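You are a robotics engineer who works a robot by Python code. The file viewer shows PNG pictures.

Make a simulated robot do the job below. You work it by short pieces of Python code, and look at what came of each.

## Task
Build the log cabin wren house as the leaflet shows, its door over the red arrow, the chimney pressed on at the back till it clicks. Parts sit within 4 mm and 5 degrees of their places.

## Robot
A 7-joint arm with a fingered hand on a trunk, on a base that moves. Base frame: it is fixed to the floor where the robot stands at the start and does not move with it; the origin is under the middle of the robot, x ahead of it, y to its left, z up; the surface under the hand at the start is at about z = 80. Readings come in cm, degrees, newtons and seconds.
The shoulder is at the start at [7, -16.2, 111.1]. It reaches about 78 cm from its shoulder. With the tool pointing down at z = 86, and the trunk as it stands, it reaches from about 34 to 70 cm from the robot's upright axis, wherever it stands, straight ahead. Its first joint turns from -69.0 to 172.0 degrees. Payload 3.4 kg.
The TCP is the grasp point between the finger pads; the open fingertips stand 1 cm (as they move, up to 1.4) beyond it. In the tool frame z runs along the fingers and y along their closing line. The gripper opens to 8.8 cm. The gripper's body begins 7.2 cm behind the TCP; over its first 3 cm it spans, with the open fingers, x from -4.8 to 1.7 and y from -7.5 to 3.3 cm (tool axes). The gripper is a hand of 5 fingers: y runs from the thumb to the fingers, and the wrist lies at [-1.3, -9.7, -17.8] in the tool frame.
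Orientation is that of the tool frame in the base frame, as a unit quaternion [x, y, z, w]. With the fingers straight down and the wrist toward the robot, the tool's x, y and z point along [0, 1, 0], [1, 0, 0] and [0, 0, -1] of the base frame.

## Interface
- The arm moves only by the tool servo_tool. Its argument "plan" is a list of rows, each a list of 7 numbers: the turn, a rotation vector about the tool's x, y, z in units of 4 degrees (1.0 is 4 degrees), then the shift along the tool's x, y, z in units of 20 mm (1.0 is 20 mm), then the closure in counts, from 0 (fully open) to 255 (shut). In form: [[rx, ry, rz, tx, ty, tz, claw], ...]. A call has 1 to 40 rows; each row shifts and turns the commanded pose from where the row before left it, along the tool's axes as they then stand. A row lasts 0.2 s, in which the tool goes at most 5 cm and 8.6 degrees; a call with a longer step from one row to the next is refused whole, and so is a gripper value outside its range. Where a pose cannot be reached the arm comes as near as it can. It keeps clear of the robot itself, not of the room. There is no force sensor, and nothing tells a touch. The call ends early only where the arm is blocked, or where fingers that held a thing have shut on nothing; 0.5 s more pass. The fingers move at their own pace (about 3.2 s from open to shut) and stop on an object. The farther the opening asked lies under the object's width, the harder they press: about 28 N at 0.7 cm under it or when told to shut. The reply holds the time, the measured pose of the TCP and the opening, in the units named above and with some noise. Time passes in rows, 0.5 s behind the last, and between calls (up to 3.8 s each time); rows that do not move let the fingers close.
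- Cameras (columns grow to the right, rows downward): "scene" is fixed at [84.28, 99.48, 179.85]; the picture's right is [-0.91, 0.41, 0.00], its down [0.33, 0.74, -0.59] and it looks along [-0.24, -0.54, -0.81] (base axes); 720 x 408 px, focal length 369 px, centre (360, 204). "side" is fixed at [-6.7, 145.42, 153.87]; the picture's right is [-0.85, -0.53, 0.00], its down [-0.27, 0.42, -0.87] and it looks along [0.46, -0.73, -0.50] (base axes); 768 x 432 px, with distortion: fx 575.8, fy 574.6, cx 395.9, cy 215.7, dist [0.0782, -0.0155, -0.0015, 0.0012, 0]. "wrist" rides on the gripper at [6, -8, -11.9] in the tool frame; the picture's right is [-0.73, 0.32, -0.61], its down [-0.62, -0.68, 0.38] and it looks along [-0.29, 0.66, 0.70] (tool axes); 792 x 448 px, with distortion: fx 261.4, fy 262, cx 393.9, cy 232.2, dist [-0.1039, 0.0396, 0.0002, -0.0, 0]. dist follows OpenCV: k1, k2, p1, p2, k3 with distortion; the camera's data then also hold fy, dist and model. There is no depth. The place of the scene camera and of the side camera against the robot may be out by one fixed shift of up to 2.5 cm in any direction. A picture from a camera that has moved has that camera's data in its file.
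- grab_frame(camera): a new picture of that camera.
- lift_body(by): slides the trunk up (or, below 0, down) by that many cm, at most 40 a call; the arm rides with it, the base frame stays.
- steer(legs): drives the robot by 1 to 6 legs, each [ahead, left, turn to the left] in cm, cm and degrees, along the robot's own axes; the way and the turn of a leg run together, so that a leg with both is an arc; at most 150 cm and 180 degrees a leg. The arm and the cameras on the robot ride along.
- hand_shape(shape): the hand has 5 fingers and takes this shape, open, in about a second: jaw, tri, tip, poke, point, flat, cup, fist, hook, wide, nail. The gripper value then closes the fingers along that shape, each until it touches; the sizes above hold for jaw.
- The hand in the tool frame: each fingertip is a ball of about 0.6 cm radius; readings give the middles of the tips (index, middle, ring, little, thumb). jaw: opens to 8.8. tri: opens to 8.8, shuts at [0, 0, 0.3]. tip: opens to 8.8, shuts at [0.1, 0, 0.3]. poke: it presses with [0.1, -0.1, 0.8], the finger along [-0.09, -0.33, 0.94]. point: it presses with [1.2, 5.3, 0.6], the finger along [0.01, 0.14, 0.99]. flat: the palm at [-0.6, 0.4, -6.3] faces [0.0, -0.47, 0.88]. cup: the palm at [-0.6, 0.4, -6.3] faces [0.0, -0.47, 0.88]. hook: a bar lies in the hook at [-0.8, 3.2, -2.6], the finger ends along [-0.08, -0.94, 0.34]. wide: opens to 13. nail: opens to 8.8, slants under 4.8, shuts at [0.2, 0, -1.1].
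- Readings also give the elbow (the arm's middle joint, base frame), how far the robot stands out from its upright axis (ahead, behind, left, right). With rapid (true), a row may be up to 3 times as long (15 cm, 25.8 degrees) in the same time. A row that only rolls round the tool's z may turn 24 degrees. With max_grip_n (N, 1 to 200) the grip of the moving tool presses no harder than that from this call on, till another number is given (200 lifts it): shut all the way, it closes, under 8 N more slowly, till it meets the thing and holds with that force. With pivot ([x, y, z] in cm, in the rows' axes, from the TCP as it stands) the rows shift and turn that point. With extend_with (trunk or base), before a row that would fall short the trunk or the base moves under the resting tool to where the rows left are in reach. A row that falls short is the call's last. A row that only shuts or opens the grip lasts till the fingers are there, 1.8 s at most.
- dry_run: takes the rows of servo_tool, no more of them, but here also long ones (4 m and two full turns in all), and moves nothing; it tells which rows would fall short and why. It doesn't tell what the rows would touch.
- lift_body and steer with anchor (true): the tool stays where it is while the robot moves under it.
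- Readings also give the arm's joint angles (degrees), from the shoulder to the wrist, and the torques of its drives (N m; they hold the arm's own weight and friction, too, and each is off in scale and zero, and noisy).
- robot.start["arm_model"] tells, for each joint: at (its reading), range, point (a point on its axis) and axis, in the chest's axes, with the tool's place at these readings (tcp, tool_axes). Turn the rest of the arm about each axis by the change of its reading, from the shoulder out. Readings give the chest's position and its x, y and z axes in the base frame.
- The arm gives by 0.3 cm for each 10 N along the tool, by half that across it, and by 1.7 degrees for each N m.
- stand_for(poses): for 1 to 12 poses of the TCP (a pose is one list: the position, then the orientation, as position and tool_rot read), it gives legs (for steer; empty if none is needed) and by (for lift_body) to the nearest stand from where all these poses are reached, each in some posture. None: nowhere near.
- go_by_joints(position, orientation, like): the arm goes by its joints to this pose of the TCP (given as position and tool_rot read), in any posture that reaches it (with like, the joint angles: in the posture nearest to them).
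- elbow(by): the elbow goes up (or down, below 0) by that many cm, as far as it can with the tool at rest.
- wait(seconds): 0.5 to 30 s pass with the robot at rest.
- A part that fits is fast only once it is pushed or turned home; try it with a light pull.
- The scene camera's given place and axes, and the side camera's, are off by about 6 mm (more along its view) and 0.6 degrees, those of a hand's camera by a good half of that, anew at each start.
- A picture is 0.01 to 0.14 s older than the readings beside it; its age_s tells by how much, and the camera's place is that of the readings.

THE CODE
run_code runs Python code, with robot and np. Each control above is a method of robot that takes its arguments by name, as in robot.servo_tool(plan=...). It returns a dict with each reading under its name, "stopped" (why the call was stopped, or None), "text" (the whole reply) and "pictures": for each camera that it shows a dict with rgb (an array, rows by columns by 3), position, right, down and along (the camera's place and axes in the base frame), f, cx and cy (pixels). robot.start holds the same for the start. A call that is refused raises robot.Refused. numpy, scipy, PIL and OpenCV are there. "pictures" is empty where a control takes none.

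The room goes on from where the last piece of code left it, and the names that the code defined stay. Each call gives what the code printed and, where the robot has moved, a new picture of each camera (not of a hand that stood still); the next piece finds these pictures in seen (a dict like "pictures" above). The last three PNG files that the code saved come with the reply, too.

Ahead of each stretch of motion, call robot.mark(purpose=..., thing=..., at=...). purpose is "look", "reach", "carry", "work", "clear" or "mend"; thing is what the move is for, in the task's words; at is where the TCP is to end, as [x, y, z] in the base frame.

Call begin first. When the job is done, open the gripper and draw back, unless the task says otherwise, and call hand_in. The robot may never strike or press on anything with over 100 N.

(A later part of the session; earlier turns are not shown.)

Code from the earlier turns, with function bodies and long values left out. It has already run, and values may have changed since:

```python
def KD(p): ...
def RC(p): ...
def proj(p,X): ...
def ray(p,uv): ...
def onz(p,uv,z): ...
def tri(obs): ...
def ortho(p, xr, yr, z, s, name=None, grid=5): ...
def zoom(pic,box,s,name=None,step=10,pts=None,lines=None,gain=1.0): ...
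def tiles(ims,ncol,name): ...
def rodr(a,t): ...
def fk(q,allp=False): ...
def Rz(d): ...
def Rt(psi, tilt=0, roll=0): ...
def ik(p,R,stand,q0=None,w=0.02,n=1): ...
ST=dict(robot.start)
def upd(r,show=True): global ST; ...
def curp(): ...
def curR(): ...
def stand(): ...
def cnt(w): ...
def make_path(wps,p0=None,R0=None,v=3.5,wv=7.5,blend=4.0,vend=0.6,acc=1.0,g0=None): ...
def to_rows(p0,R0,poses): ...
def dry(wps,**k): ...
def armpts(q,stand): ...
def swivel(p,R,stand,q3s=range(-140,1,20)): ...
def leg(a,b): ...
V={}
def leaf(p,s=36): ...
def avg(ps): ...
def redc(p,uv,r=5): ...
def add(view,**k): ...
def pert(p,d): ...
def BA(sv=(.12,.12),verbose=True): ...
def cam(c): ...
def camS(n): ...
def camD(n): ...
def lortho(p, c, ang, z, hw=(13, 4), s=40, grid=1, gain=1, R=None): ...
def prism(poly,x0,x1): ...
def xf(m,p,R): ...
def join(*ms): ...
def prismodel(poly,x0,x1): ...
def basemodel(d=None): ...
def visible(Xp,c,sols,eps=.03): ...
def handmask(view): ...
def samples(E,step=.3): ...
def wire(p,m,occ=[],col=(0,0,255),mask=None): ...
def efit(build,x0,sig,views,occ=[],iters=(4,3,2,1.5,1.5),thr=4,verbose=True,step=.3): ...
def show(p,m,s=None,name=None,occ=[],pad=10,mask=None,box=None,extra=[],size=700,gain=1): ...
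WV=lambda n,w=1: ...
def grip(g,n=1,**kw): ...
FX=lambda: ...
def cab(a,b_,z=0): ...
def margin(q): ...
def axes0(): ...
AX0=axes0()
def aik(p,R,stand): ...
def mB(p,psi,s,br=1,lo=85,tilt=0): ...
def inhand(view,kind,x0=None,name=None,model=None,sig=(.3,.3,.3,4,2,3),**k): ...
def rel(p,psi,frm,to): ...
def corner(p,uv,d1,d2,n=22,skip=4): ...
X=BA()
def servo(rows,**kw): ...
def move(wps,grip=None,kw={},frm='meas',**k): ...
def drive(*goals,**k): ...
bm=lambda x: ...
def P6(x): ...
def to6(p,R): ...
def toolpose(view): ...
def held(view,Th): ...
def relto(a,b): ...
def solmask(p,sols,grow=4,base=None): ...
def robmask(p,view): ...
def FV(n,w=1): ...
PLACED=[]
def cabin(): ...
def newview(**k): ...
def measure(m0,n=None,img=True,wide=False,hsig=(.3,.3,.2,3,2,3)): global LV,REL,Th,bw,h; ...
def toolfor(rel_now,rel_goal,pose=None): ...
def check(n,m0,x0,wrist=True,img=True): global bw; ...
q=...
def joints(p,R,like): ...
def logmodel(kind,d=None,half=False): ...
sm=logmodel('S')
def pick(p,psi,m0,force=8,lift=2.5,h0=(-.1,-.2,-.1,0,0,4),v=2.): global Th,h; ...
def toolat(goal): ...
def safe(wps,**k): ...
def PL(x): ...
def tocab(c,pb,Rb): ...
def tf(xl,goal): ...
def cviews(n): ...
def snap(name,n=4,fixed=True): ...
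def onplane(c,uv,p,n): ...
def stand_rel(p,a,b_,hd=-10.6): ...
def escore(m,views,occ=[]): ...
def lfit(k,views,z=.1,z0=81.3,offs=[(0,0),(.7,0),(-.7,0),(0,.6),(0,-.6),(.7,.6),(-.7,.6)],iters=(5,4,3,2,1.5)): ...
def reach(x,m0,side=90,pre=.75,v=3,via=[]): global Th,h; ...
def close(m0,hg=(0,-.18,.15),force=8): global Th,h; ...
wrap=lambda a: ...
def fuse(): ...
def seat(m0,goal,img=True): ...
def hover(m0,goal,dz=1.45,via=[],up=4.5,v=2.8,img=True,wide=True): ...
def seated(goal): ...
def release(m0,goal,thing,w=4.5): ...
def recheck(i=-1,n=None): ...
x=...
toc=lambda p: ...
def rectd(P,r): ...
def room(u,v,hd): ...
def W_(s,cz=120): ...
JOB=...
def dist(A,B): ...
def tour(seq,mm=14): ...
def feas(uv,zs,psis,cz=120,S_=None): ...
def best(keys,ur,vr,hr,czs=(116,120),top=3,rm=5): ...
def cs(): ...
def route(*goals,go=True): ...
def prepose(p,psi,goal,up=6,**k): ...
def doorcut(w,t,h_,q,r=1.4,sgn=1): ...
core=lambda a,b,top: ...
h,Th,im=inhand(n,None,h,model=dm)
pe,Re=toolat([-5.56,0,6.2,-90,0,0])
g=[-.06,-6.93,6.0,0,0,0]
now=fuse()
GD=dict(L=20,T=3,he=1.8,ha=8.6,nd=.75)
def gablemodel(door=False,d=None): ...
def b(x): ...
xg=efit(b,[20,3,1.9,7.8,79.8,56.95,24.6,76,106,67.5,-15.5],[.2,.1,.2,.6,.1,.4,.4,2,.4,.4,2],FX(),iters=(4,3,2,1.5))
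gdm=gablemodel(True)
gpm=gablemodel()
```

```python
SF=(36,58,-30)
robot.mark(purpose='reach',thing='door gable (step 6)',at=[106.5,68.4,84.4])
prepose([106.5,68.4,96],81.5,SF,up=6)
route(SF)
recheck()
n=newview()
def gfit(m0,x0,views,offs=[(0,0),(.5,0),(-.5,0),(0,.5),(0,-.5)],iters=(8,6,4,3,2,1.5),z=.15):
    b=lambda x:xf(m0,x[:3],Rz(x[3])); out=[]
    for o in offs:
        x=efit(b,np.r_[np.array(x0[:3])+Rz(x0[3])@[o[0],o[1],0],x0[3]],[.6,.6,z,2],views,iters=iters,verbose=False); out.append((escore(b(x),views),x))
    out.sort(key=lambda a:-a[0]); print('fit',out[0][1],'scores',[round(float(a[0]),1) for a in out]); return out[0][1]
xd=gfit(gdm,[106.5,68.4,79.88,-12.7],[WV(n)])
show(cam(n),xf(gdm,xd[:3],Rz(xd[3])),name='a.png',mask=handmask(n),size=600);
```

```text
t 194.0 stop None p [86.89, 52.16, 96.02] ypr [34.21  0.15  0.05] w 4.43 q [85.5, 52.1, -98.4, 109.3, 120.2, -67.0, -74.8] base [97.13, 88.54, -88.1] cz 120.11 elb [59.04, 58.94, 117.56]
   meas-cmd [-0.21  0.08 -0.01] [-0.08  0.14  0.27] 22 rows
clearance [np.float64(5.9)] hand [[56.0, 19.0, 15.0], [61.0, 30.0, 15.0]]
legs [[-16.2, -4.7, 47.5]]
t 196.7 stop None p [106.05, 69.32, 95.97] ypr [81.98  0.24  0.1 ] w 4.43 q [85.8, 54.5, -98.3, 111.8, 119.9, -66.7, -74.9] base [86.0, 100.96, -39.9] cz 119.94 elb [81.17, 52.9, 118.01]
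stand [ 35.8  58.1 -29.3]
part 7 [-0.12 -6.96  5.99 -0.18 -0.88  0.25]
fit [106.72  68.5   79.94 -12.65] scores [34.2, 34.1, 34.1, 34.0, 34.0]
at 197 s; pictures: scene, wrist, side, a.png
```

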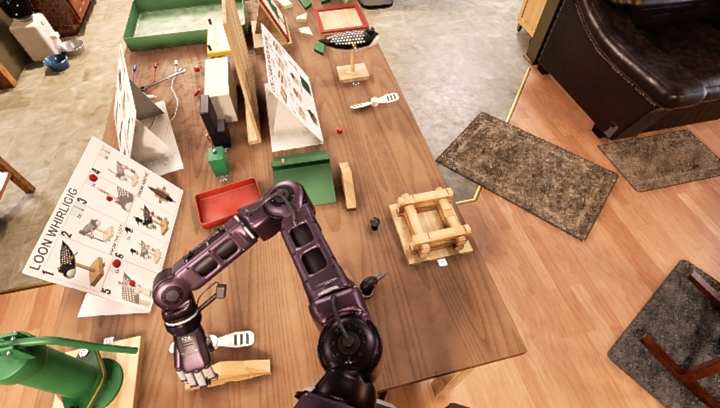

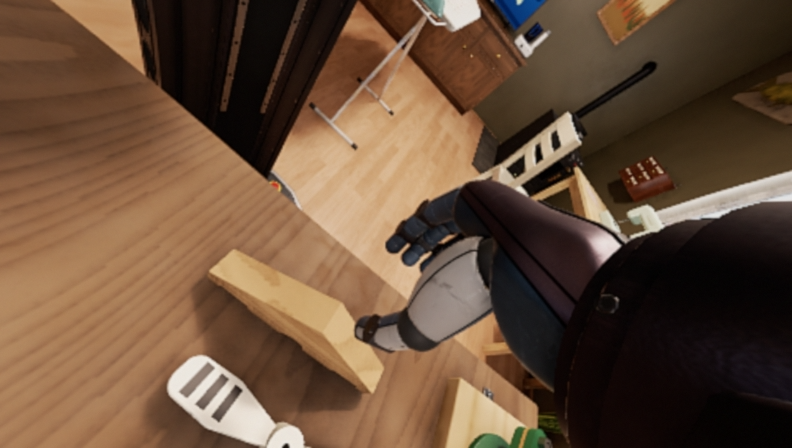

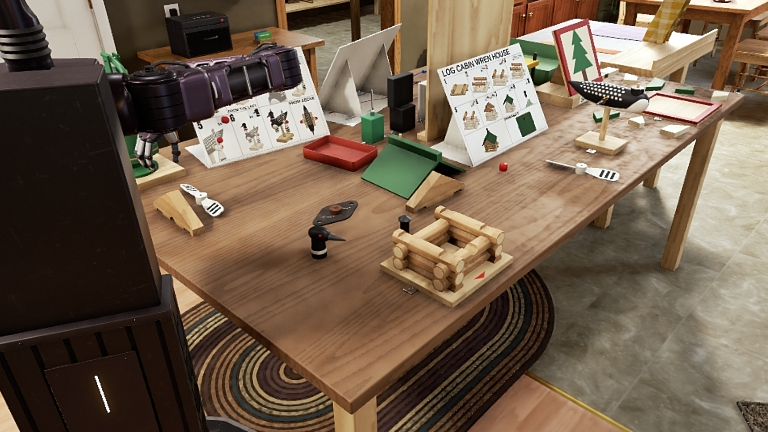

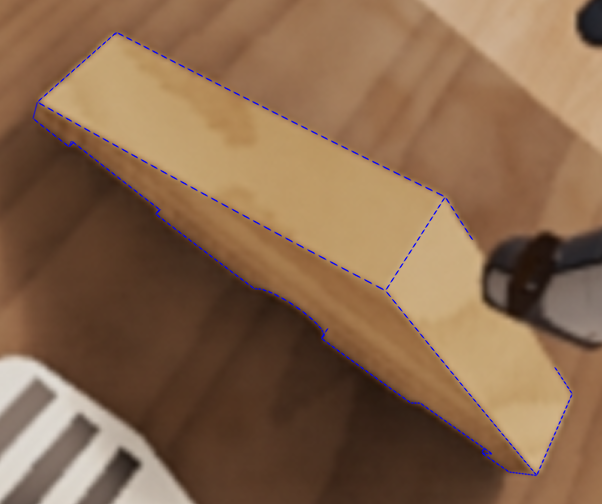

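```python
def gpick(x,m0,side,depth=4.6,force=12,via=[],w=4.4):
    global h,Th
    R=Rt(x[3]+side+5); p=np.array([x[0],x[1],x[2]+depth])+R@[.3,.1,0]
    safe(via+[(p+[0,0,6],R),(p+[0,0,.7],R)],grip=cnt(w),v=2.5,wv=8,blend=2)
    n=newview(fixed=False); h,Th,im=inhand(n,None,[-.3,-.1,depth+.7,0,0,5],model=m0,sig=(.4,.4,.4,1,1,2),iters=(10,8,6,4,3,2,1.5))
    assert abs(h[1]+.1)<.5
    close(m0,hg=(-.3,-.1,depth),force=force)
gpick(xd,gdm,90)
g=[-5.58,.07,6.0,90,0,0]; SG=(-45,-8,0)
robot.mark(purpose='carry',thing='door gable (step 6, front)',at=toolat(g)[0].tolist())
print(rel(toolat([-5.58,0,11,90,0,0])[0],-5,stand(),W_(SG)))
```

```text
t 199.0 stop None p [106.46, 68.36, 85.29] ypr [82.43 -0.24 -0.1 ] w 4.42 q [73.0, 49.8, -101.9, 100.7, 114.9, -59.2, -86.4] base [86.01, 100.96, -39.9] cz 119.97 elb [82.75, 53.76, 112.76]
   meas-cmd [ 0.02 -0.28  0.05] [ 0.22 -0.13  0.08] 7 rows
fit [-0.25  0.04  5.37  0.19 -0.49  5.39] sd [0.01 0.01 0.02 0.15 0.26 0.12] [(214, 0.24)]
t 201.4 stop None p [106.52, 68.61, 84.7] ypr [81.98 -0.24 -0.1 ] w 2.29 q [72.1, 49.3, -102.0, 100.1, 114.4, -58.2, -86.4] base [86.01, 100.96, -39.9] cz 119.97 elb [83.14, 53.59, 112.44]
   meas-cmd [ 0.12 -0.18  0.24] [ 0.22 -0.13  0.22] 4 rows
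[[0.44, 1.49, 0.29], [-0.93, 1.42, 0.34], [-2.35, 1.25, 0.12], [-3.44, 1.22, -1.03], [0.1, -2.31, 0.19]]
fit [-0.15 -0.37  4.67  0.16 -0.36  6.83] sd [0.01 0.01 0.02 0.15 0.22 0.1 ] [(224, 0.24)]
(array([121.85,  82.33,  96.98]), -34.3)
at 201 s; pictures: scene, wrist, side, a.png
```

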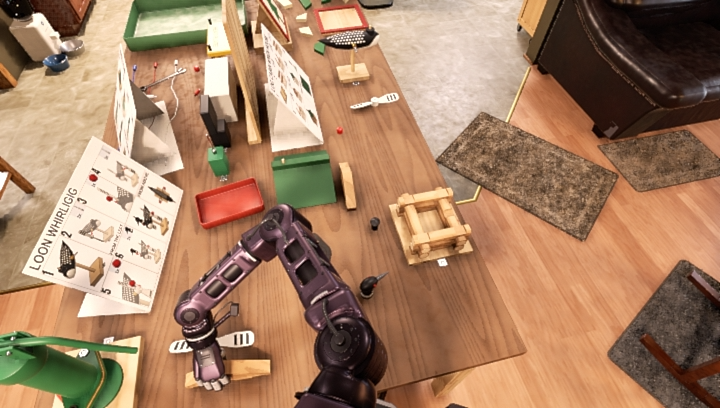

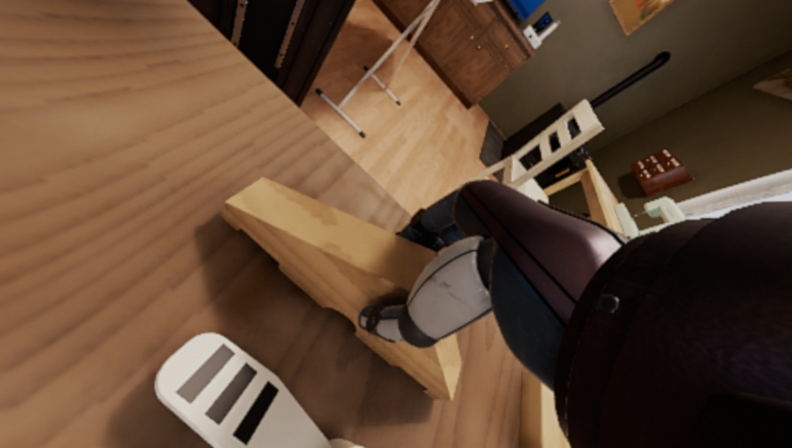

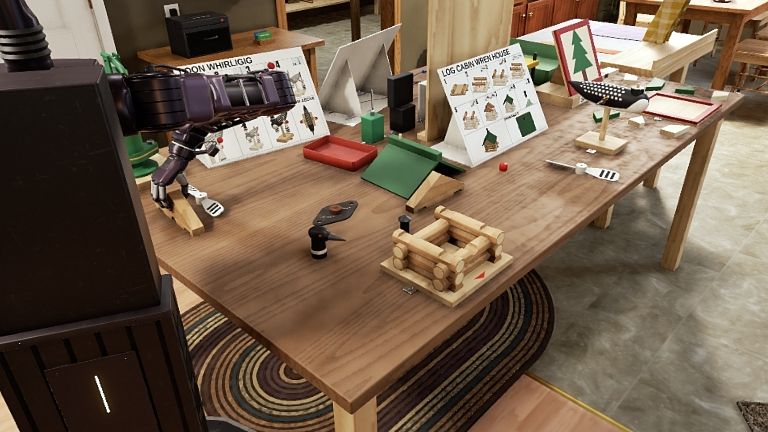

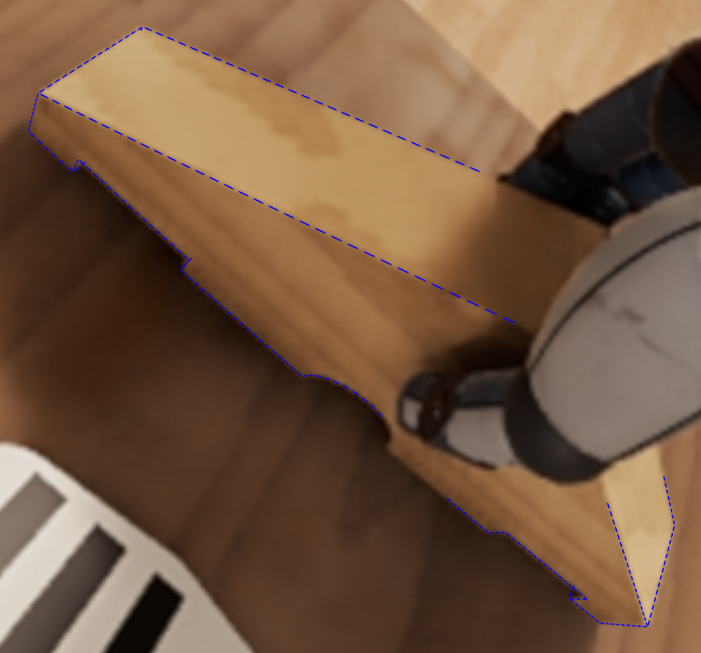

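```python
SG=(-47,32,-8)
print([round(mB(cab(-5.5,.3,z),-4,W_(SG))) for z in(10.5,18)])
pe,Re=toolat([-5.58,0,12.5,90,0,0]); q,ps=rel(pe,-10.6+h[5],stand(),W_(SG)); print(toc(q),ps)
safe([(curp()+[-.5,0,8],None),((curp()+q)/2+[-2,0,6],Rt(45)),(q,Rt(ps))],v=2.8,wv=7.5,acc=.5,vend=.3,blend=3)
n=newview(fixed=False); h,Th,im=inhand(n,None,h,model=gdm); print(ST['fingertips'])
assert 2<ST['gripper_width']<3.2 and abs(h[4])<6 and h[2]<5.2
route((14,68,-26),(-20,71,-18),(-42,52,-11),SG)
measure(gdm,wide=True);
```

```text
Traceback (most recent call last):
  File "code80", line 3, in <module>
    print([round(mB(cab(-5.5,.3,z),-4,W_(SG))) for z in(10.5,18)])
                 ~~^^^^^^^^^^^^^^^^^^^^^^^^^^
  File "code21", line 3, in mB
    Q,mg,el=aik(p,Rt(psi,tilt),s); m=np.where(np.degrees(PH)>=lo,mg[br],-99); return m.max()
            ~~~^^^^^^^^^^^^^^^^^^
  File "code20", line 24, in aik
    qw=Rot.from_matrix(Rw).as_euler(AXN[4:],degrees=True)*SG[4:]
       ~~~~~~~~~~~~~~~~~~~~~~~~~~~~~~~~~~~~~~~~~~~~~~~~~~^~~~~~~
ValueError: operands could not be broadcast together with shapes (37,3) (0,)
at 201 s; pictures: none, as the robot has not moved
```

```python
SG=np.round(AX0).sum(1)
S_G=(-47,32,-8)
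mm_=[round(mB(cab(-5.5,.3,z),-4,W_(S_G))) for z in(10.5,18)]; print(mm_); assert min(mm_)>10
pe,Re=toolat([-5.58,0,12.5,90,0,0]); q,ps=rel(pe,-10.6+h[5],stand(),W_(S_G)); print(toc(q),ps)
safe([(curp()+[-.5,0,8],None),((curp()+q)/2+[-2,0,6],Rt(45)),(q,Rt(ps))],v=2.8,wv=7.5,acc=.5,vend=.3,blend=3)
n=newview(fixed=False); h,Th,im=inhand(n,None,h,model=gdm); print(ST['fingertips'])
assert 2<ST['gripper_width']<3.2 and abs(h[4])<6 and h[2]<5.2
route((14,68,-26),(-20,71,-18),(-42,52,-11),S_G)
measure(gdm,wide=True);
```

```text
[25, 21]
[63.01 13.88 17.1 ] -25.065840455650267
t 206.8 stop None p [104.47, 52.46, 98.14] ypr [-25.07  -0.17  -0.38] w 2.05 q [86.8, 76.5, -96.9, 120.5, 62.2, -50.8, 38.8] base [86.01, 100.96, -39.9] cz 120.19 elb [69.2, 55.01, 119.32]
   meas-cmd [ 0.02 -0.29 -0.17] [-0.19 -0.12  0.22] 24 rows
fit [-0.26 -0.39  4.71 -0.33 -1.54  6.32] sd [0.01 0.01 0.02 0.14 0.23 0.11] [(227, 0.25)]
[[0.44, 1.49, 0.29], [-0.94, 1.39, 0.4], [-2.35, 1.25, 0.12], [-3.54, 1.17, -0.91], [0.0, -2.41, 0.28]]
clearance [np.float64(5.9), np.float64(6.6), np.float64(6.0), np.float64(8.0)] hand [[53.0, 20.0, 17.0], [44.0, 25.0, 17.0], [30.0, 30.0, 17.0], [15.0, 33.0, 17.0], [6.0, 26.0, 17.0], [-2.0, 18.0, 17.0], [-4.0, 10.0, 17.0], [-6.0, 1.0, 17.0]]
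legs [[-23.8, -1.3, 3.3], [-32.7, -9.9, 8.0], [-16.6, -23.9, 7.0], [-1.7, -20.6, 3.0]]
t 213.2 stop None p [33.27, 53.29, 97.92] ypr [-4.3  -0.08 -0.08] w 2.2 q [87.4, 76.7, -96.4, 123.6, 60.5, -53.0, 41.6] base [-1.39, 92.67, -19.5] cz 120.18 elb [-0.52, 43.76, 119.28]
stand [-48.6  33.9  -8.9]
view 81 inhand [-0.19 -0.33  4.69 -0.92 -0.62  5.5 ] 
 base(wrist) [ 40.18  50.92  81.24 -10.6    0.12  -0.05] 
 rel wrist [-7.55  0.9  12.   90.75 -1.04  0.67] 
 rel fixed [-7.52  0.9  11.9  91.06 -1.14  0.04]
at 213 s; pictures: scene, wrist, side, a.png
```

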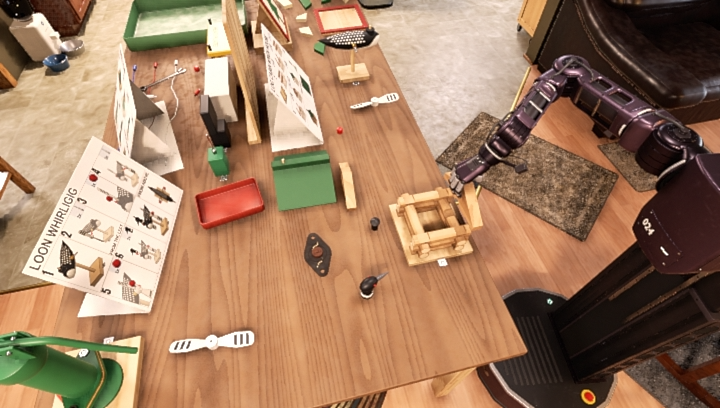

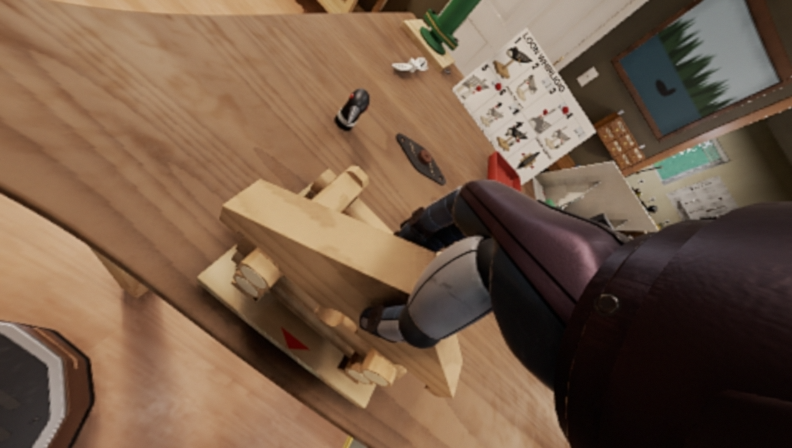

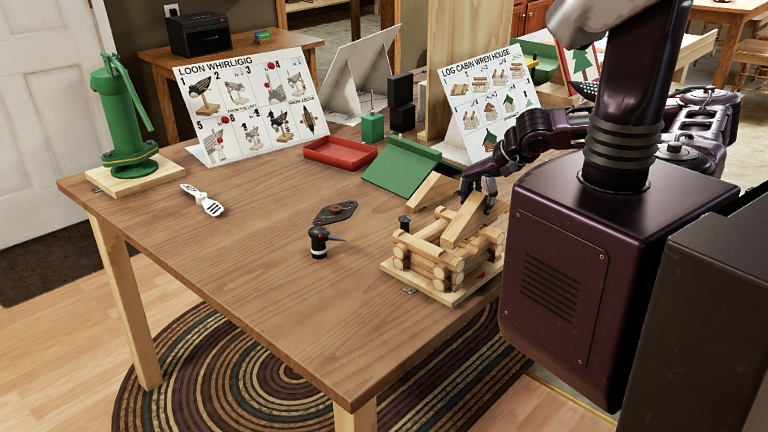

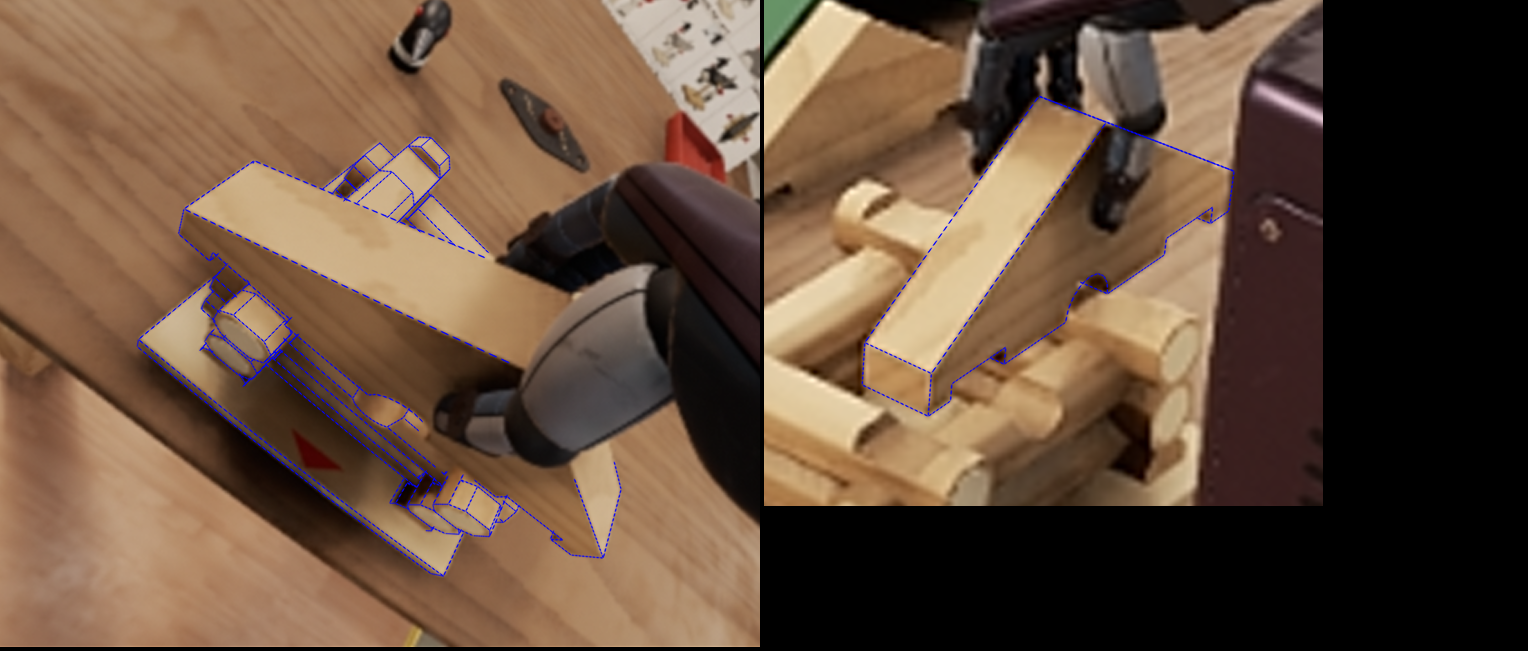

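```python
PLACED[6]=(sm,np.array([-.03,7.13,6.0]),Rz(-.05))
now=fuse(); now[4]=-1; move([toolfor(now,[-5.58,.07,9.3,90,0,0]),toolfor(now,[-5.58,.07,7.3,90,0,0])],v=1.5,acc=.5)
measure(gdm,img=False)
rw,rf=seat(gdm,g)
if seated(g): release(gdm,g,'door gable (step 6, front)')
```

```text
t 215.8 stop None p [35.01, 52.56, 93.59] ypr [-5.03  0.82  0.29] w 2.2 q [81.5, 72.6, -97.9, 116.1, 56.5, -47.1, 42.3] base [-1.39, 92.67, -19.5] cz 120.2 elb [1.39, 43.96, 118.07]
   meas-cmd [-0.11  0.5   0.34] [-0.21 -0.03  0.12] 6 rows
view 82 inhand [-0.19 -0.35  4.67 -0.84 -0.42  5.48] 
 base(wrist) [ 40.23  50.88  81.42 -10.65  -0.05  -0.18] 
 rel wrist [-5.71  0.42  7.61 90.07  0.07  0.12] 
 rel fixed [-5.68  0.47  7.52 90.43 -0.1  -0.53]
t 217.1 stop None p [35.0, 52.15, 92.04] ypr [-5.1   0.66  0.29] w 2.24 q [79.3, 72.3, -98.4, 114.7, 54.4, -44.7, 42.9] base [-1.39, 92.67, -19.5] cz 120.21 elb [1.67, 44.21, 117.53]
   meas-cmd [-0.18  0.46  0.37] [-0.14 -0.2   0.24] 4 rows
view 83 inhand [-0.21 -0.31  4.65 -1.19 -0.8   5.72] 
 base(wrist) [ 40.14  50.97  81.32 -10.64  -0.01  -0.41] 
 rel wrist [-5.64  0.07  6.21 89.83 -0.12  0.56] 
 rel fixed [-5.66  0.12  6.03 90.42 -0.11 -0.42]
t 218.3 stop None p [34.95, 52.1, 92.0] ypr [-5.1   0.82  0.29] w 4.42 q [79.2, 72.3, -98.5, 114.6, 54.4, -44.7, 42.9] base [-1.39, 92.67, -19.5] cz 120.2 elb [1.67, 44.21, 117.53]
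[[0.54, 2.83, 0.35], [-0.86, 2.87, 0.33], [-2.34, 2.87, -0.03], [-3.68, 3.06, -1.17], [-0.03, -3.04, 0.19]]
at 218 s; pictures: scene, wrist, side, a.png
```

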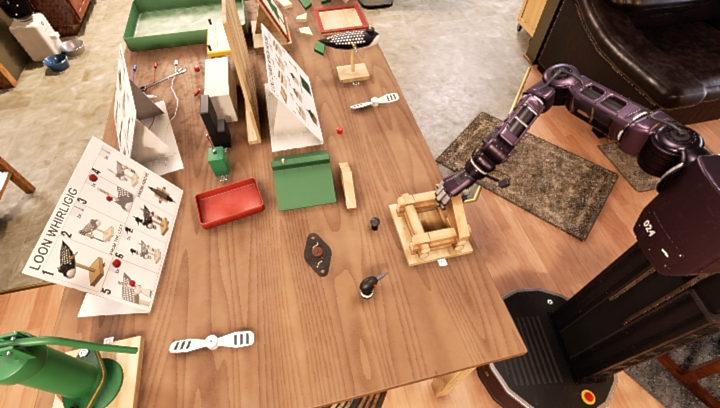

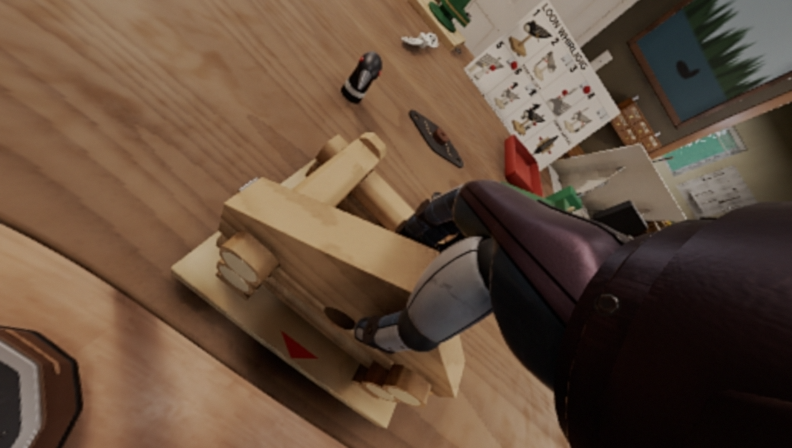

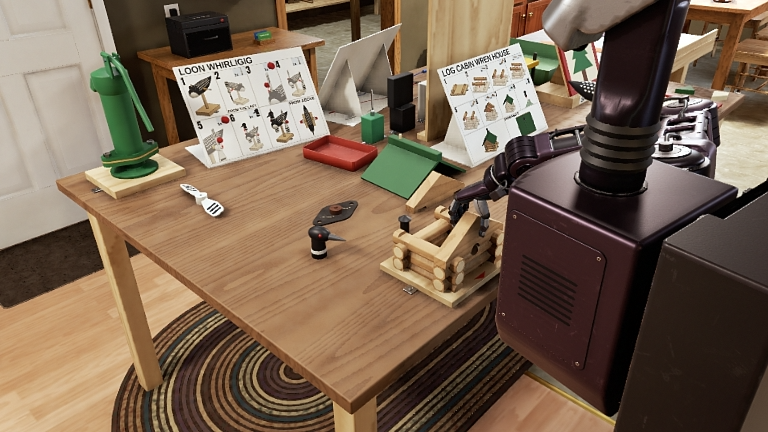

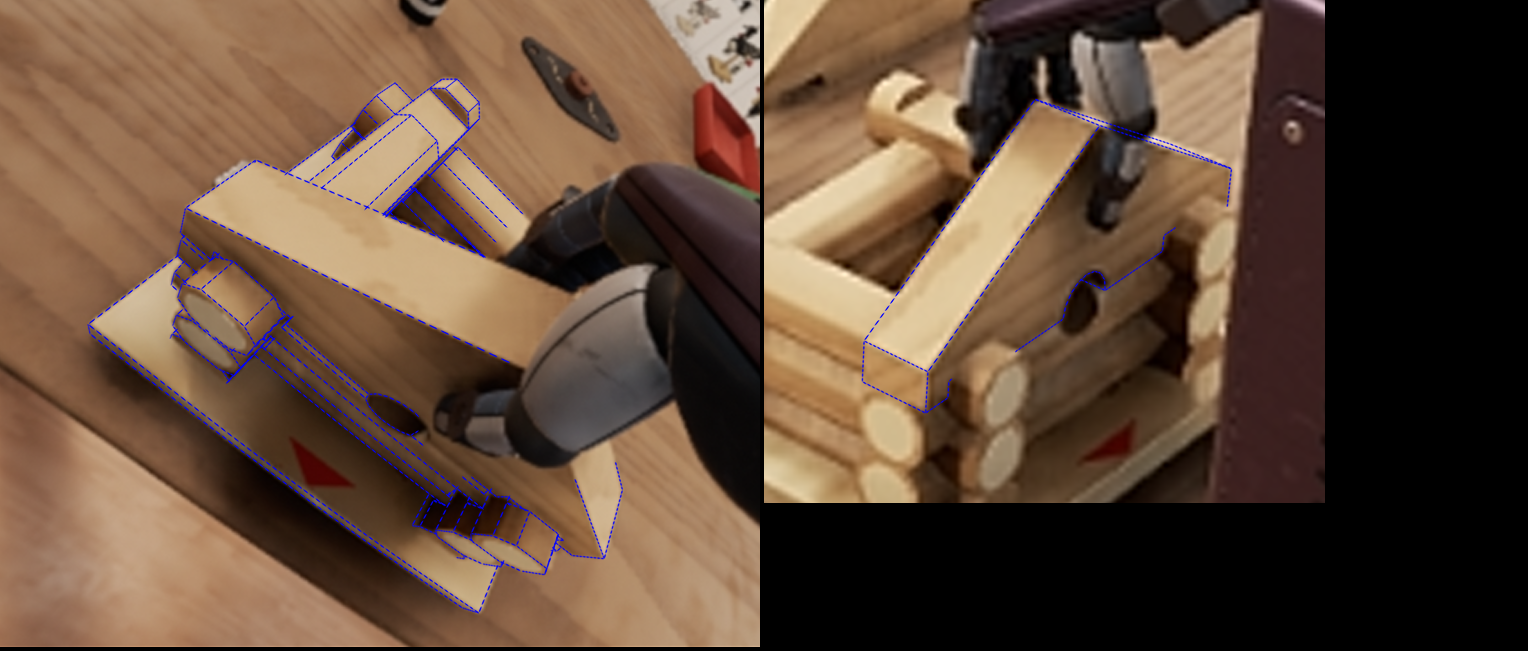

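```python
S_H=(-41,2,-8)
robot.mark(purpose='reach',thing='plain gable (step 6)',at=[57,25,84.7])
prepose([57,25,99],-9.3,S_H,up=6.5,v=2.5)
route(S_H)
recheck()
n=newview(); xp=gfit(gpm,[57,25,79.88,75.8],[WV(n)])
gpick(xp,gpm,-90,depth=4.8,w=4.1)
```

```text
t 221.5 stop None p [55.06, 56.61, 98.87] ypr [-10.3   -0.07   0.09] w 4.48 q [89.1, 36.0, -94.6, 75.6, 68.4, -53.9, 38.7] base [-1.39, 92.67, -19.5] cz 119.76 elb [19.74, 50.9, 119.22]
   meas-cmd [-0.05  0.37  0.2 ] [-0.06 -0.13  0.14] 14 rows
clearance [np.float64(10.0)] hand [[17.0, -7.0, 17.0], [22.0, -22.0, 17.0]]
legs [[12.1, -30.3, 0.9]]
t 224.1 stop None p [56.59, 24.56, 99.07] ypr [-9.66 -0.15  0.18] w 4.48 q [89.1, 36.0, -94.6, 75.6, 68.3, -53.8, 38.8] base [-0.14, 59.9, -18.9] cz 119.88 elb [21.81, 18.54, 119.26]
stand [-41.3   1.9  -8.3]
part 8 [-5.67  0.12  6.06 90.28 -0.21 -0.48]
fit [56.97 25.02 79.9  75.71] scores [30.3, 30.3, 30.2, 30.2, 30.2]
t 226.1 stop None p [57.21, 25.31, 85.35] ypr [-9.08  0.1   0.24] w 4.11 q [75.0, 29.3, -97.8, 63.2, 60.2, -39.2, 40.9] base [-0.14, 59.89, -18.9] cz 119.73 elb [23.21, 21.23, 112.18]
   meas-cmd [ 0.09  0.01 -0.05] [0.25 0.06 0.21] 8 rows
fit [-0.6  -0.21  5.45 -0.39 -0.66  5.31] sd [0.01 0.02 0.02 0.14 0.24 0.11] [(206, 0.24)]
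t 228.3 stop None p [57.12, 25.06, 84.71] ypr [-9.57  0.31 -0.19] w 2.19 q [74.4, 29.2, -97.9, 62.5, 59.6, -39.0, 41.1] base [-0.14, 59.89, -18.9] cz 119.73 elb [23.04, 21.23, 112.03]
   meas-cmd [ 0.16  0.03 -0.04] [-0.13  0.34  0.23] 4 rows
[[0.43, 1.48, 0.41], [-0.9, 1.42, 0.28], [-2.22, 1.2, 0.16], [-3.56, 1.1, -1.02], [0.16, -2.26, 0.32]]
fit [-0.1  -0.27  4.91 -0.65 -0.4   7.35] sd [0.01 0.02 0.02 0.14 0.23 0.11] [(212, 0.23)]
at 228 s; pictures: scene, wrist, side, a.png
```

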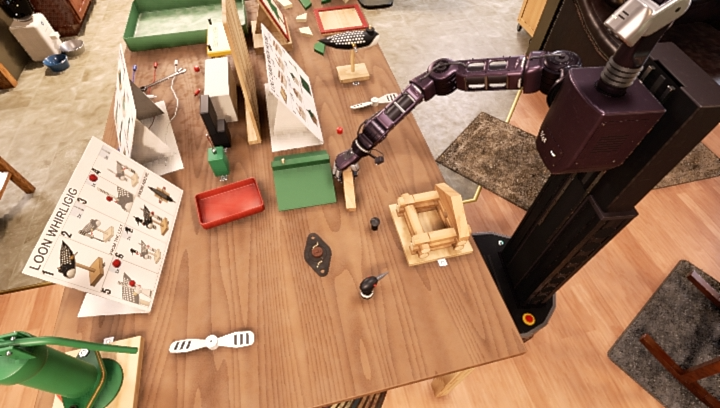

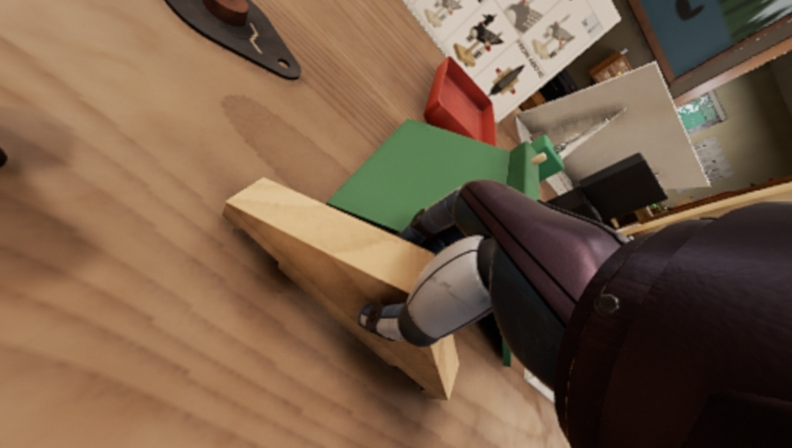

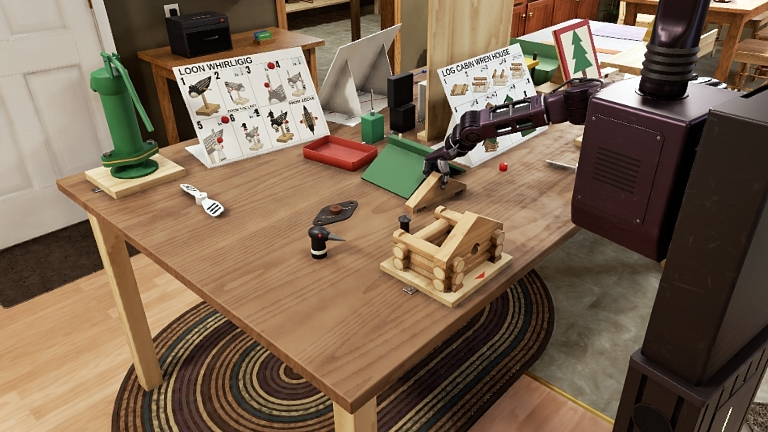

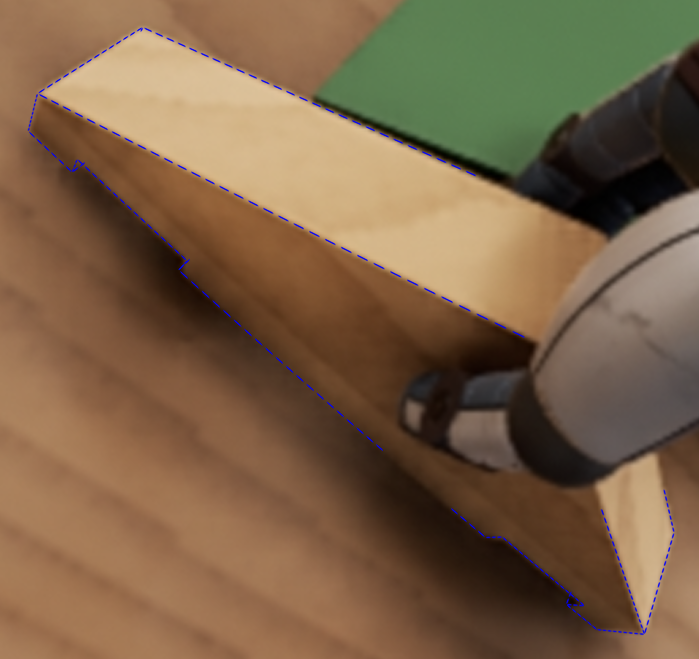

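```python
g=[5.42,.07,6.0,90,0,0]
robot.mark(purpose='carry',thing='plain gable (step 6, back)',at=toolat(g)[0].tolist())
hover(gpm,g,dz=1.8,via=[(curp()+[-1.5,1,12],None)],up=3.5,v=2.6);
```

```text
t 232.7 stop None p [45.79, 50.1, 93.98] ypr [-3.48  0.34  0.48] w 2.1 q [83.4, 19.9, -100.0, 113.3, 42.2, -76.5, 87.1] base [-0.14, 59.89, -18.9] cz 120.28 elb [27.32, 25.04, 116.14]
   meas-cmd [ 0.09  0.03 -0.08] [-0.12  0.06  0.02] 20 rows
view 88 inhand [-0.24 -0.27  4.92 -0.99 -1.63  6.62] 
 base(wrist) [ 40.14  50.8   81.29 -10.63   0.1   -0.34] 
 rel wrist [ 5.41  0.06  7.65 90.61 -0.4   1.22] 
 rel fixed [ 5.31  0.12  7.65 90.97 -0.56  0.17]
at 233 s; pictures: scene, wrist, side, a.png
```

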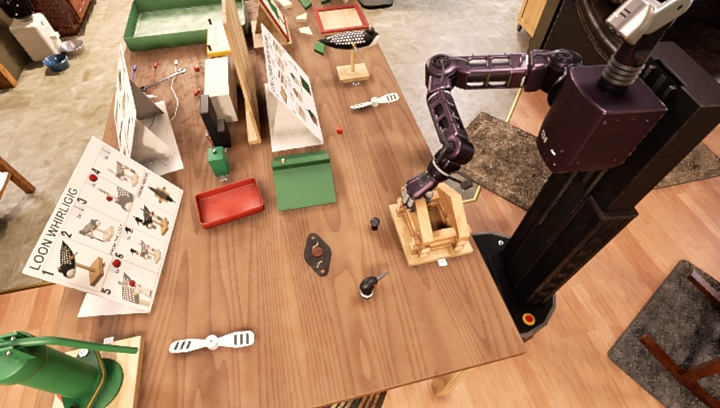

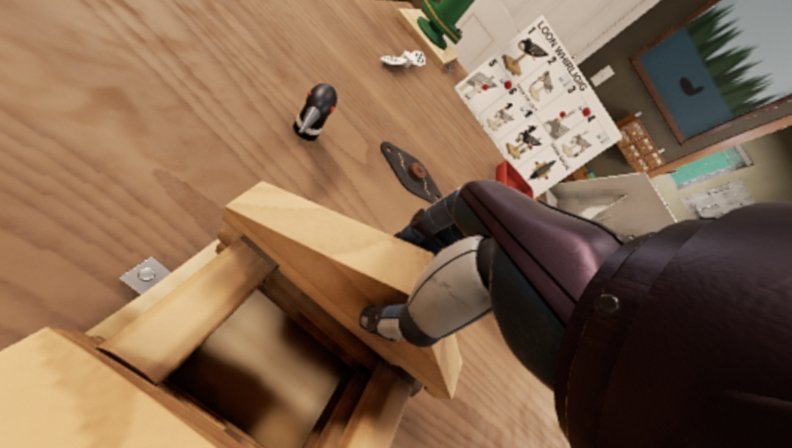

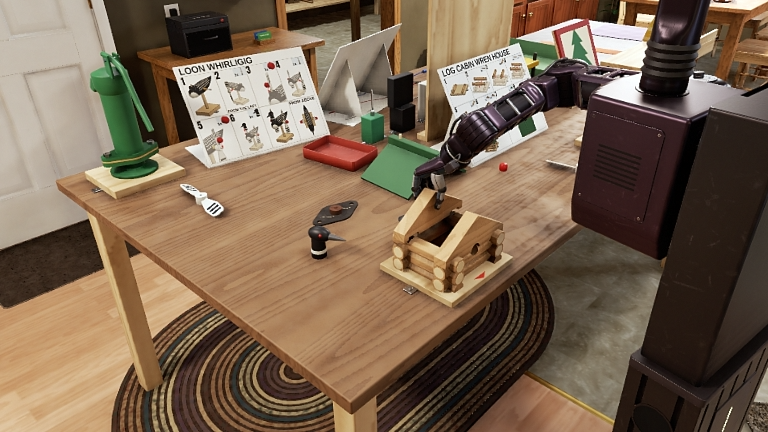

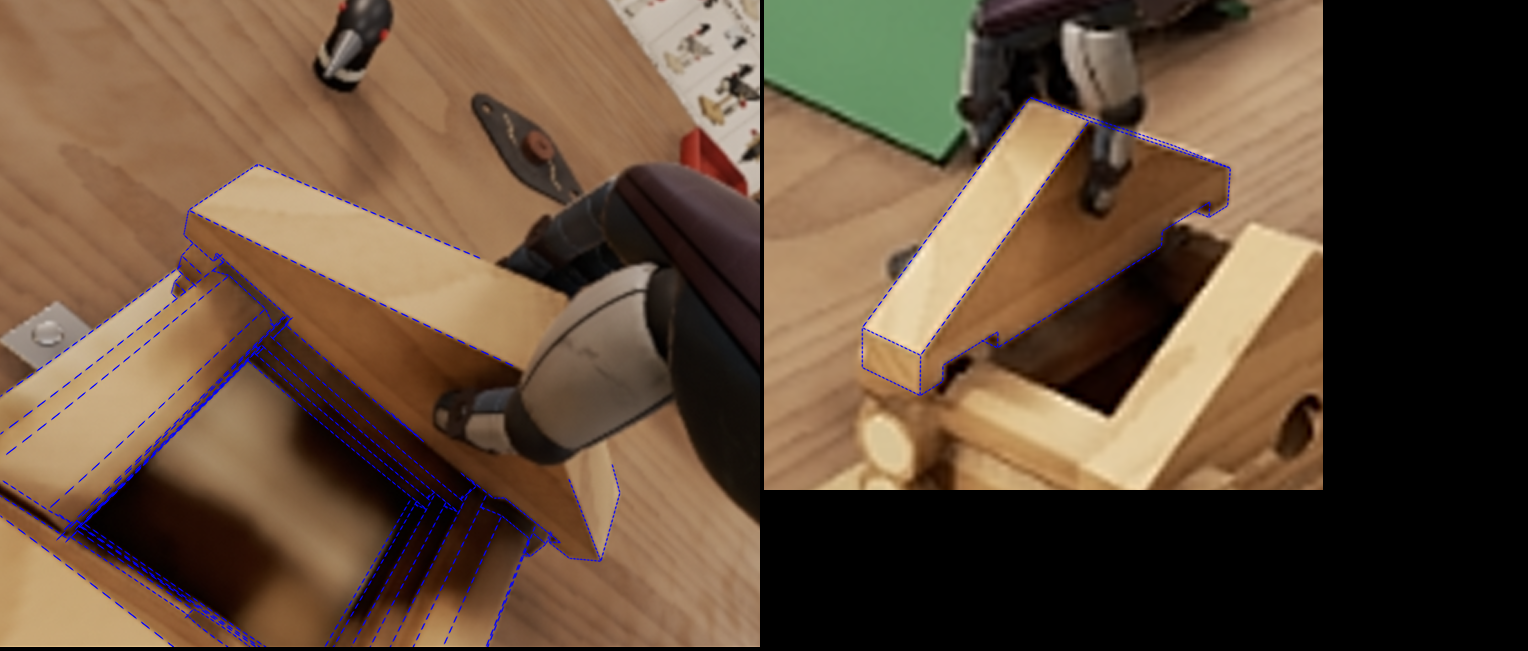

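```python
rw,rf=seat(gpm,g,img=False)
assert seated(g)
release(gpm,g,'plain gable (step 6, back)')
RF=dict(L=18.8,hw=12.15,dz=9.15,rw=2.2,rh=2.2,px=5.5,pr=.4,ph=1.4,th=.6)
def roofmodel(d=None):
    # origin: middle of the ridge's top; x along the ridge toward the peg
    d=d or RF; l,w,dz,r,rh,t=d['L']/2,d['hw'],d['dz'],d['rw']/2,d['rh'],d['th']; a=np.arctan2(dz-rh,w-r)
    ms=[prismodel([(-r,-rh),(-r,0),(r,0),(r,-rh)],-l,l)]; ms[0]=(np.array([e for e in ms[0][0] if not(e[0][2]==e[1][2]==-rh and e[0][0]==e[1][0])]),ms[0][1])
    for s in(-1,1):
        P=[(s*r,-rh),(s*w,-dz),(s*(w-t*np.sin(a)),-dz-t*np.cos(a)),(0,-rh+r*np.tan(a)-t/np.cos(a))]; E=[]
        for i in range(3):
            for x in(-l,l): E.append([(x,*P[i]),(x,*P[i+1])])
        for i in(1,2): E.append([(-l,*P[i]),(l,*P[i])])
        ms.append((np.array(E,float),[prism(P,-l,l)]))
    return join(*ms)
rk=['L','hw','dz','rw','rh']
def b(x):
    d=dict(RF); d.update(zip(rk,x[:5])); return xf(roofmodel(d),x[5:8],Rz(x[8]))
x=efit(b,[RF[k] for k in rk]+[69.3,15.3,89.7,-12.8],[.2,.2,.2,.1,.3,.3,.3,.2,1],[WV('0'),WV('1')]+FX(),iters=(4,3,2,1.5))
RF.update(zip(rk,x[:5])); rm=roofmodel(); print('peg',Rz(-x[8])@(X['peg']-x[5:8]))
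n=newview(); xr=efit(lambda x:xf(rm,x[:3],Rz(x[3])),x[5:],[.5,.5,.1,2],FV(n),iters=(3,2,1.5))
tiles([show(cam('0'),b(x),size=700),zoom(V['85']['W'],(280,100,560,440),2.2,step=0,gain=1.5),zoom(V['67']['W'],(250,0,420,90),3,step=0,gain=1.8),zoom(V[n]['D'],(400,140,480,200),7,step=0,gain=2.2)],2,'a.png')
```

```text
t 234.0 stop None p [45.74, 50.24, 92.63] ypr [-4.13 -0.03  1.38] w 2.1 q [87.6, 18.5, -107.5, 112.2, 41.9, -70.7, 93.2] base [-0.14, 59.89, -18.9] cz 120.16 elb [27.39, 25.58, 118.23]
   meas-cmd [0.   0.27 0.22] [-0.14 -0.21  0.1 ] 4 rows
view 89 inhand [-0.47 -0.24  4.81 -1.87 -4.47  6.33] 
 base(wrist) [ 40.13  50.72  81.44 -10.71   0.29  -0.16] 
 rel wrist [ 5.56  0.11  6.52 90.49 -1.89  3.3 ] 
 rel fixed [ 5.52  0.14  6.5  90.87 -1.71  2.12]
Traceback (most recent call last):
  File "code85", line 3, in <module>
    assert seated(g)
           ~~~~~~^^^
AssertionError
at 234 s; pictures: scene, wrist, side
```

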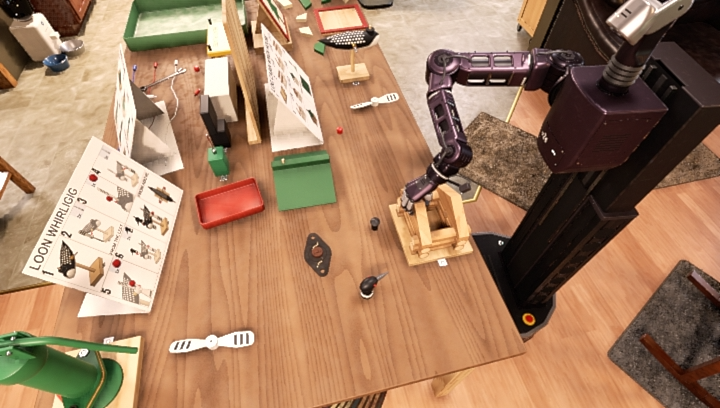

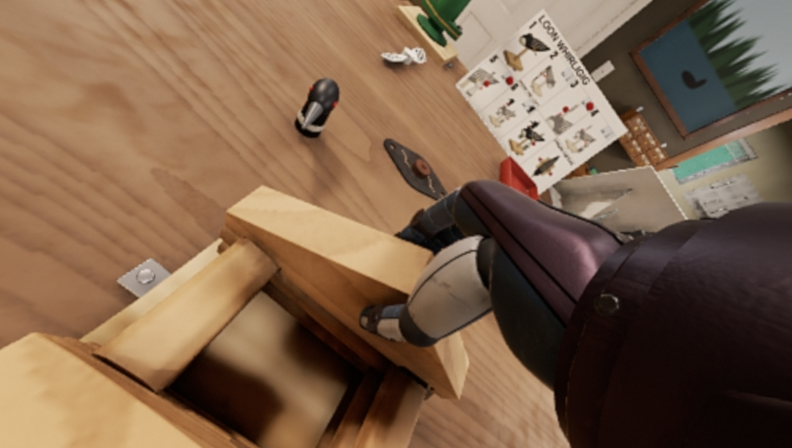

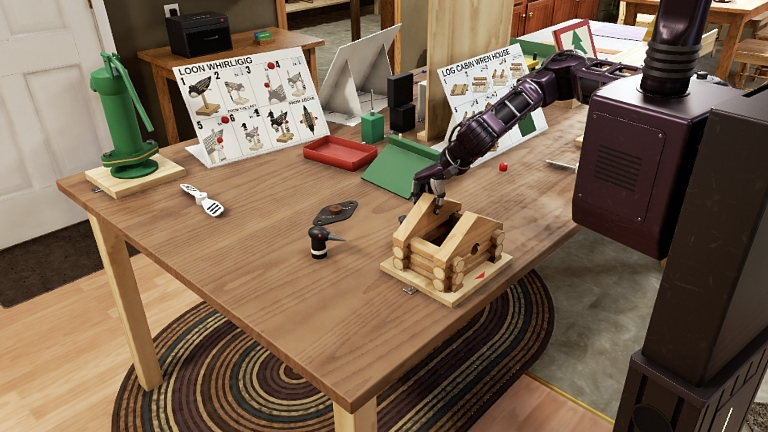

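```python
robot.mark(purpose='mend',thing='plain gable (step 6, back)',at=(curp()+[-.2,0,-.5]).tolist())
now=fuse(); print(now)
move([toolfor(now,[5.38,.07,6.62,89.8,-.5,now[5]])],v=.2,vend=.2,wv=1.5)
measure(gpm);
```

```text
[ 5.54  0.12  6.52 90.62 -1.89  2.94]
t 235.0 stop None p [45.86, 50.07, 92.66] ypr [-4.6   1.28  1.49] w 2.1 q [87.7, 18.5, -107.1, 111.7, 43.8, -70.7, 92.7] base [-0.14, 59.89, -18.9] cz 120.21 elb [27.66, 25.74, 118.26]
   meas-cmd [0.18 0.14 0.15] [-0.18 -0.29  0.48] 2 rows
view 90 inhand [-0.43 -0.13  4.81 -3.21 -4.48  5.81] 
 base(wrist) [ 40.11  50.83  81.39 -10.93   0.47  -0.18] 
 rel wrist [ 5.55  0.08  6.56 90.45 -1.8   3.44] 
 rel fixed [ 5.48  0.08  6.53 90.62 -1.69  2.23]
at 235 s; pictures: scene, wrist, side, a.png
```

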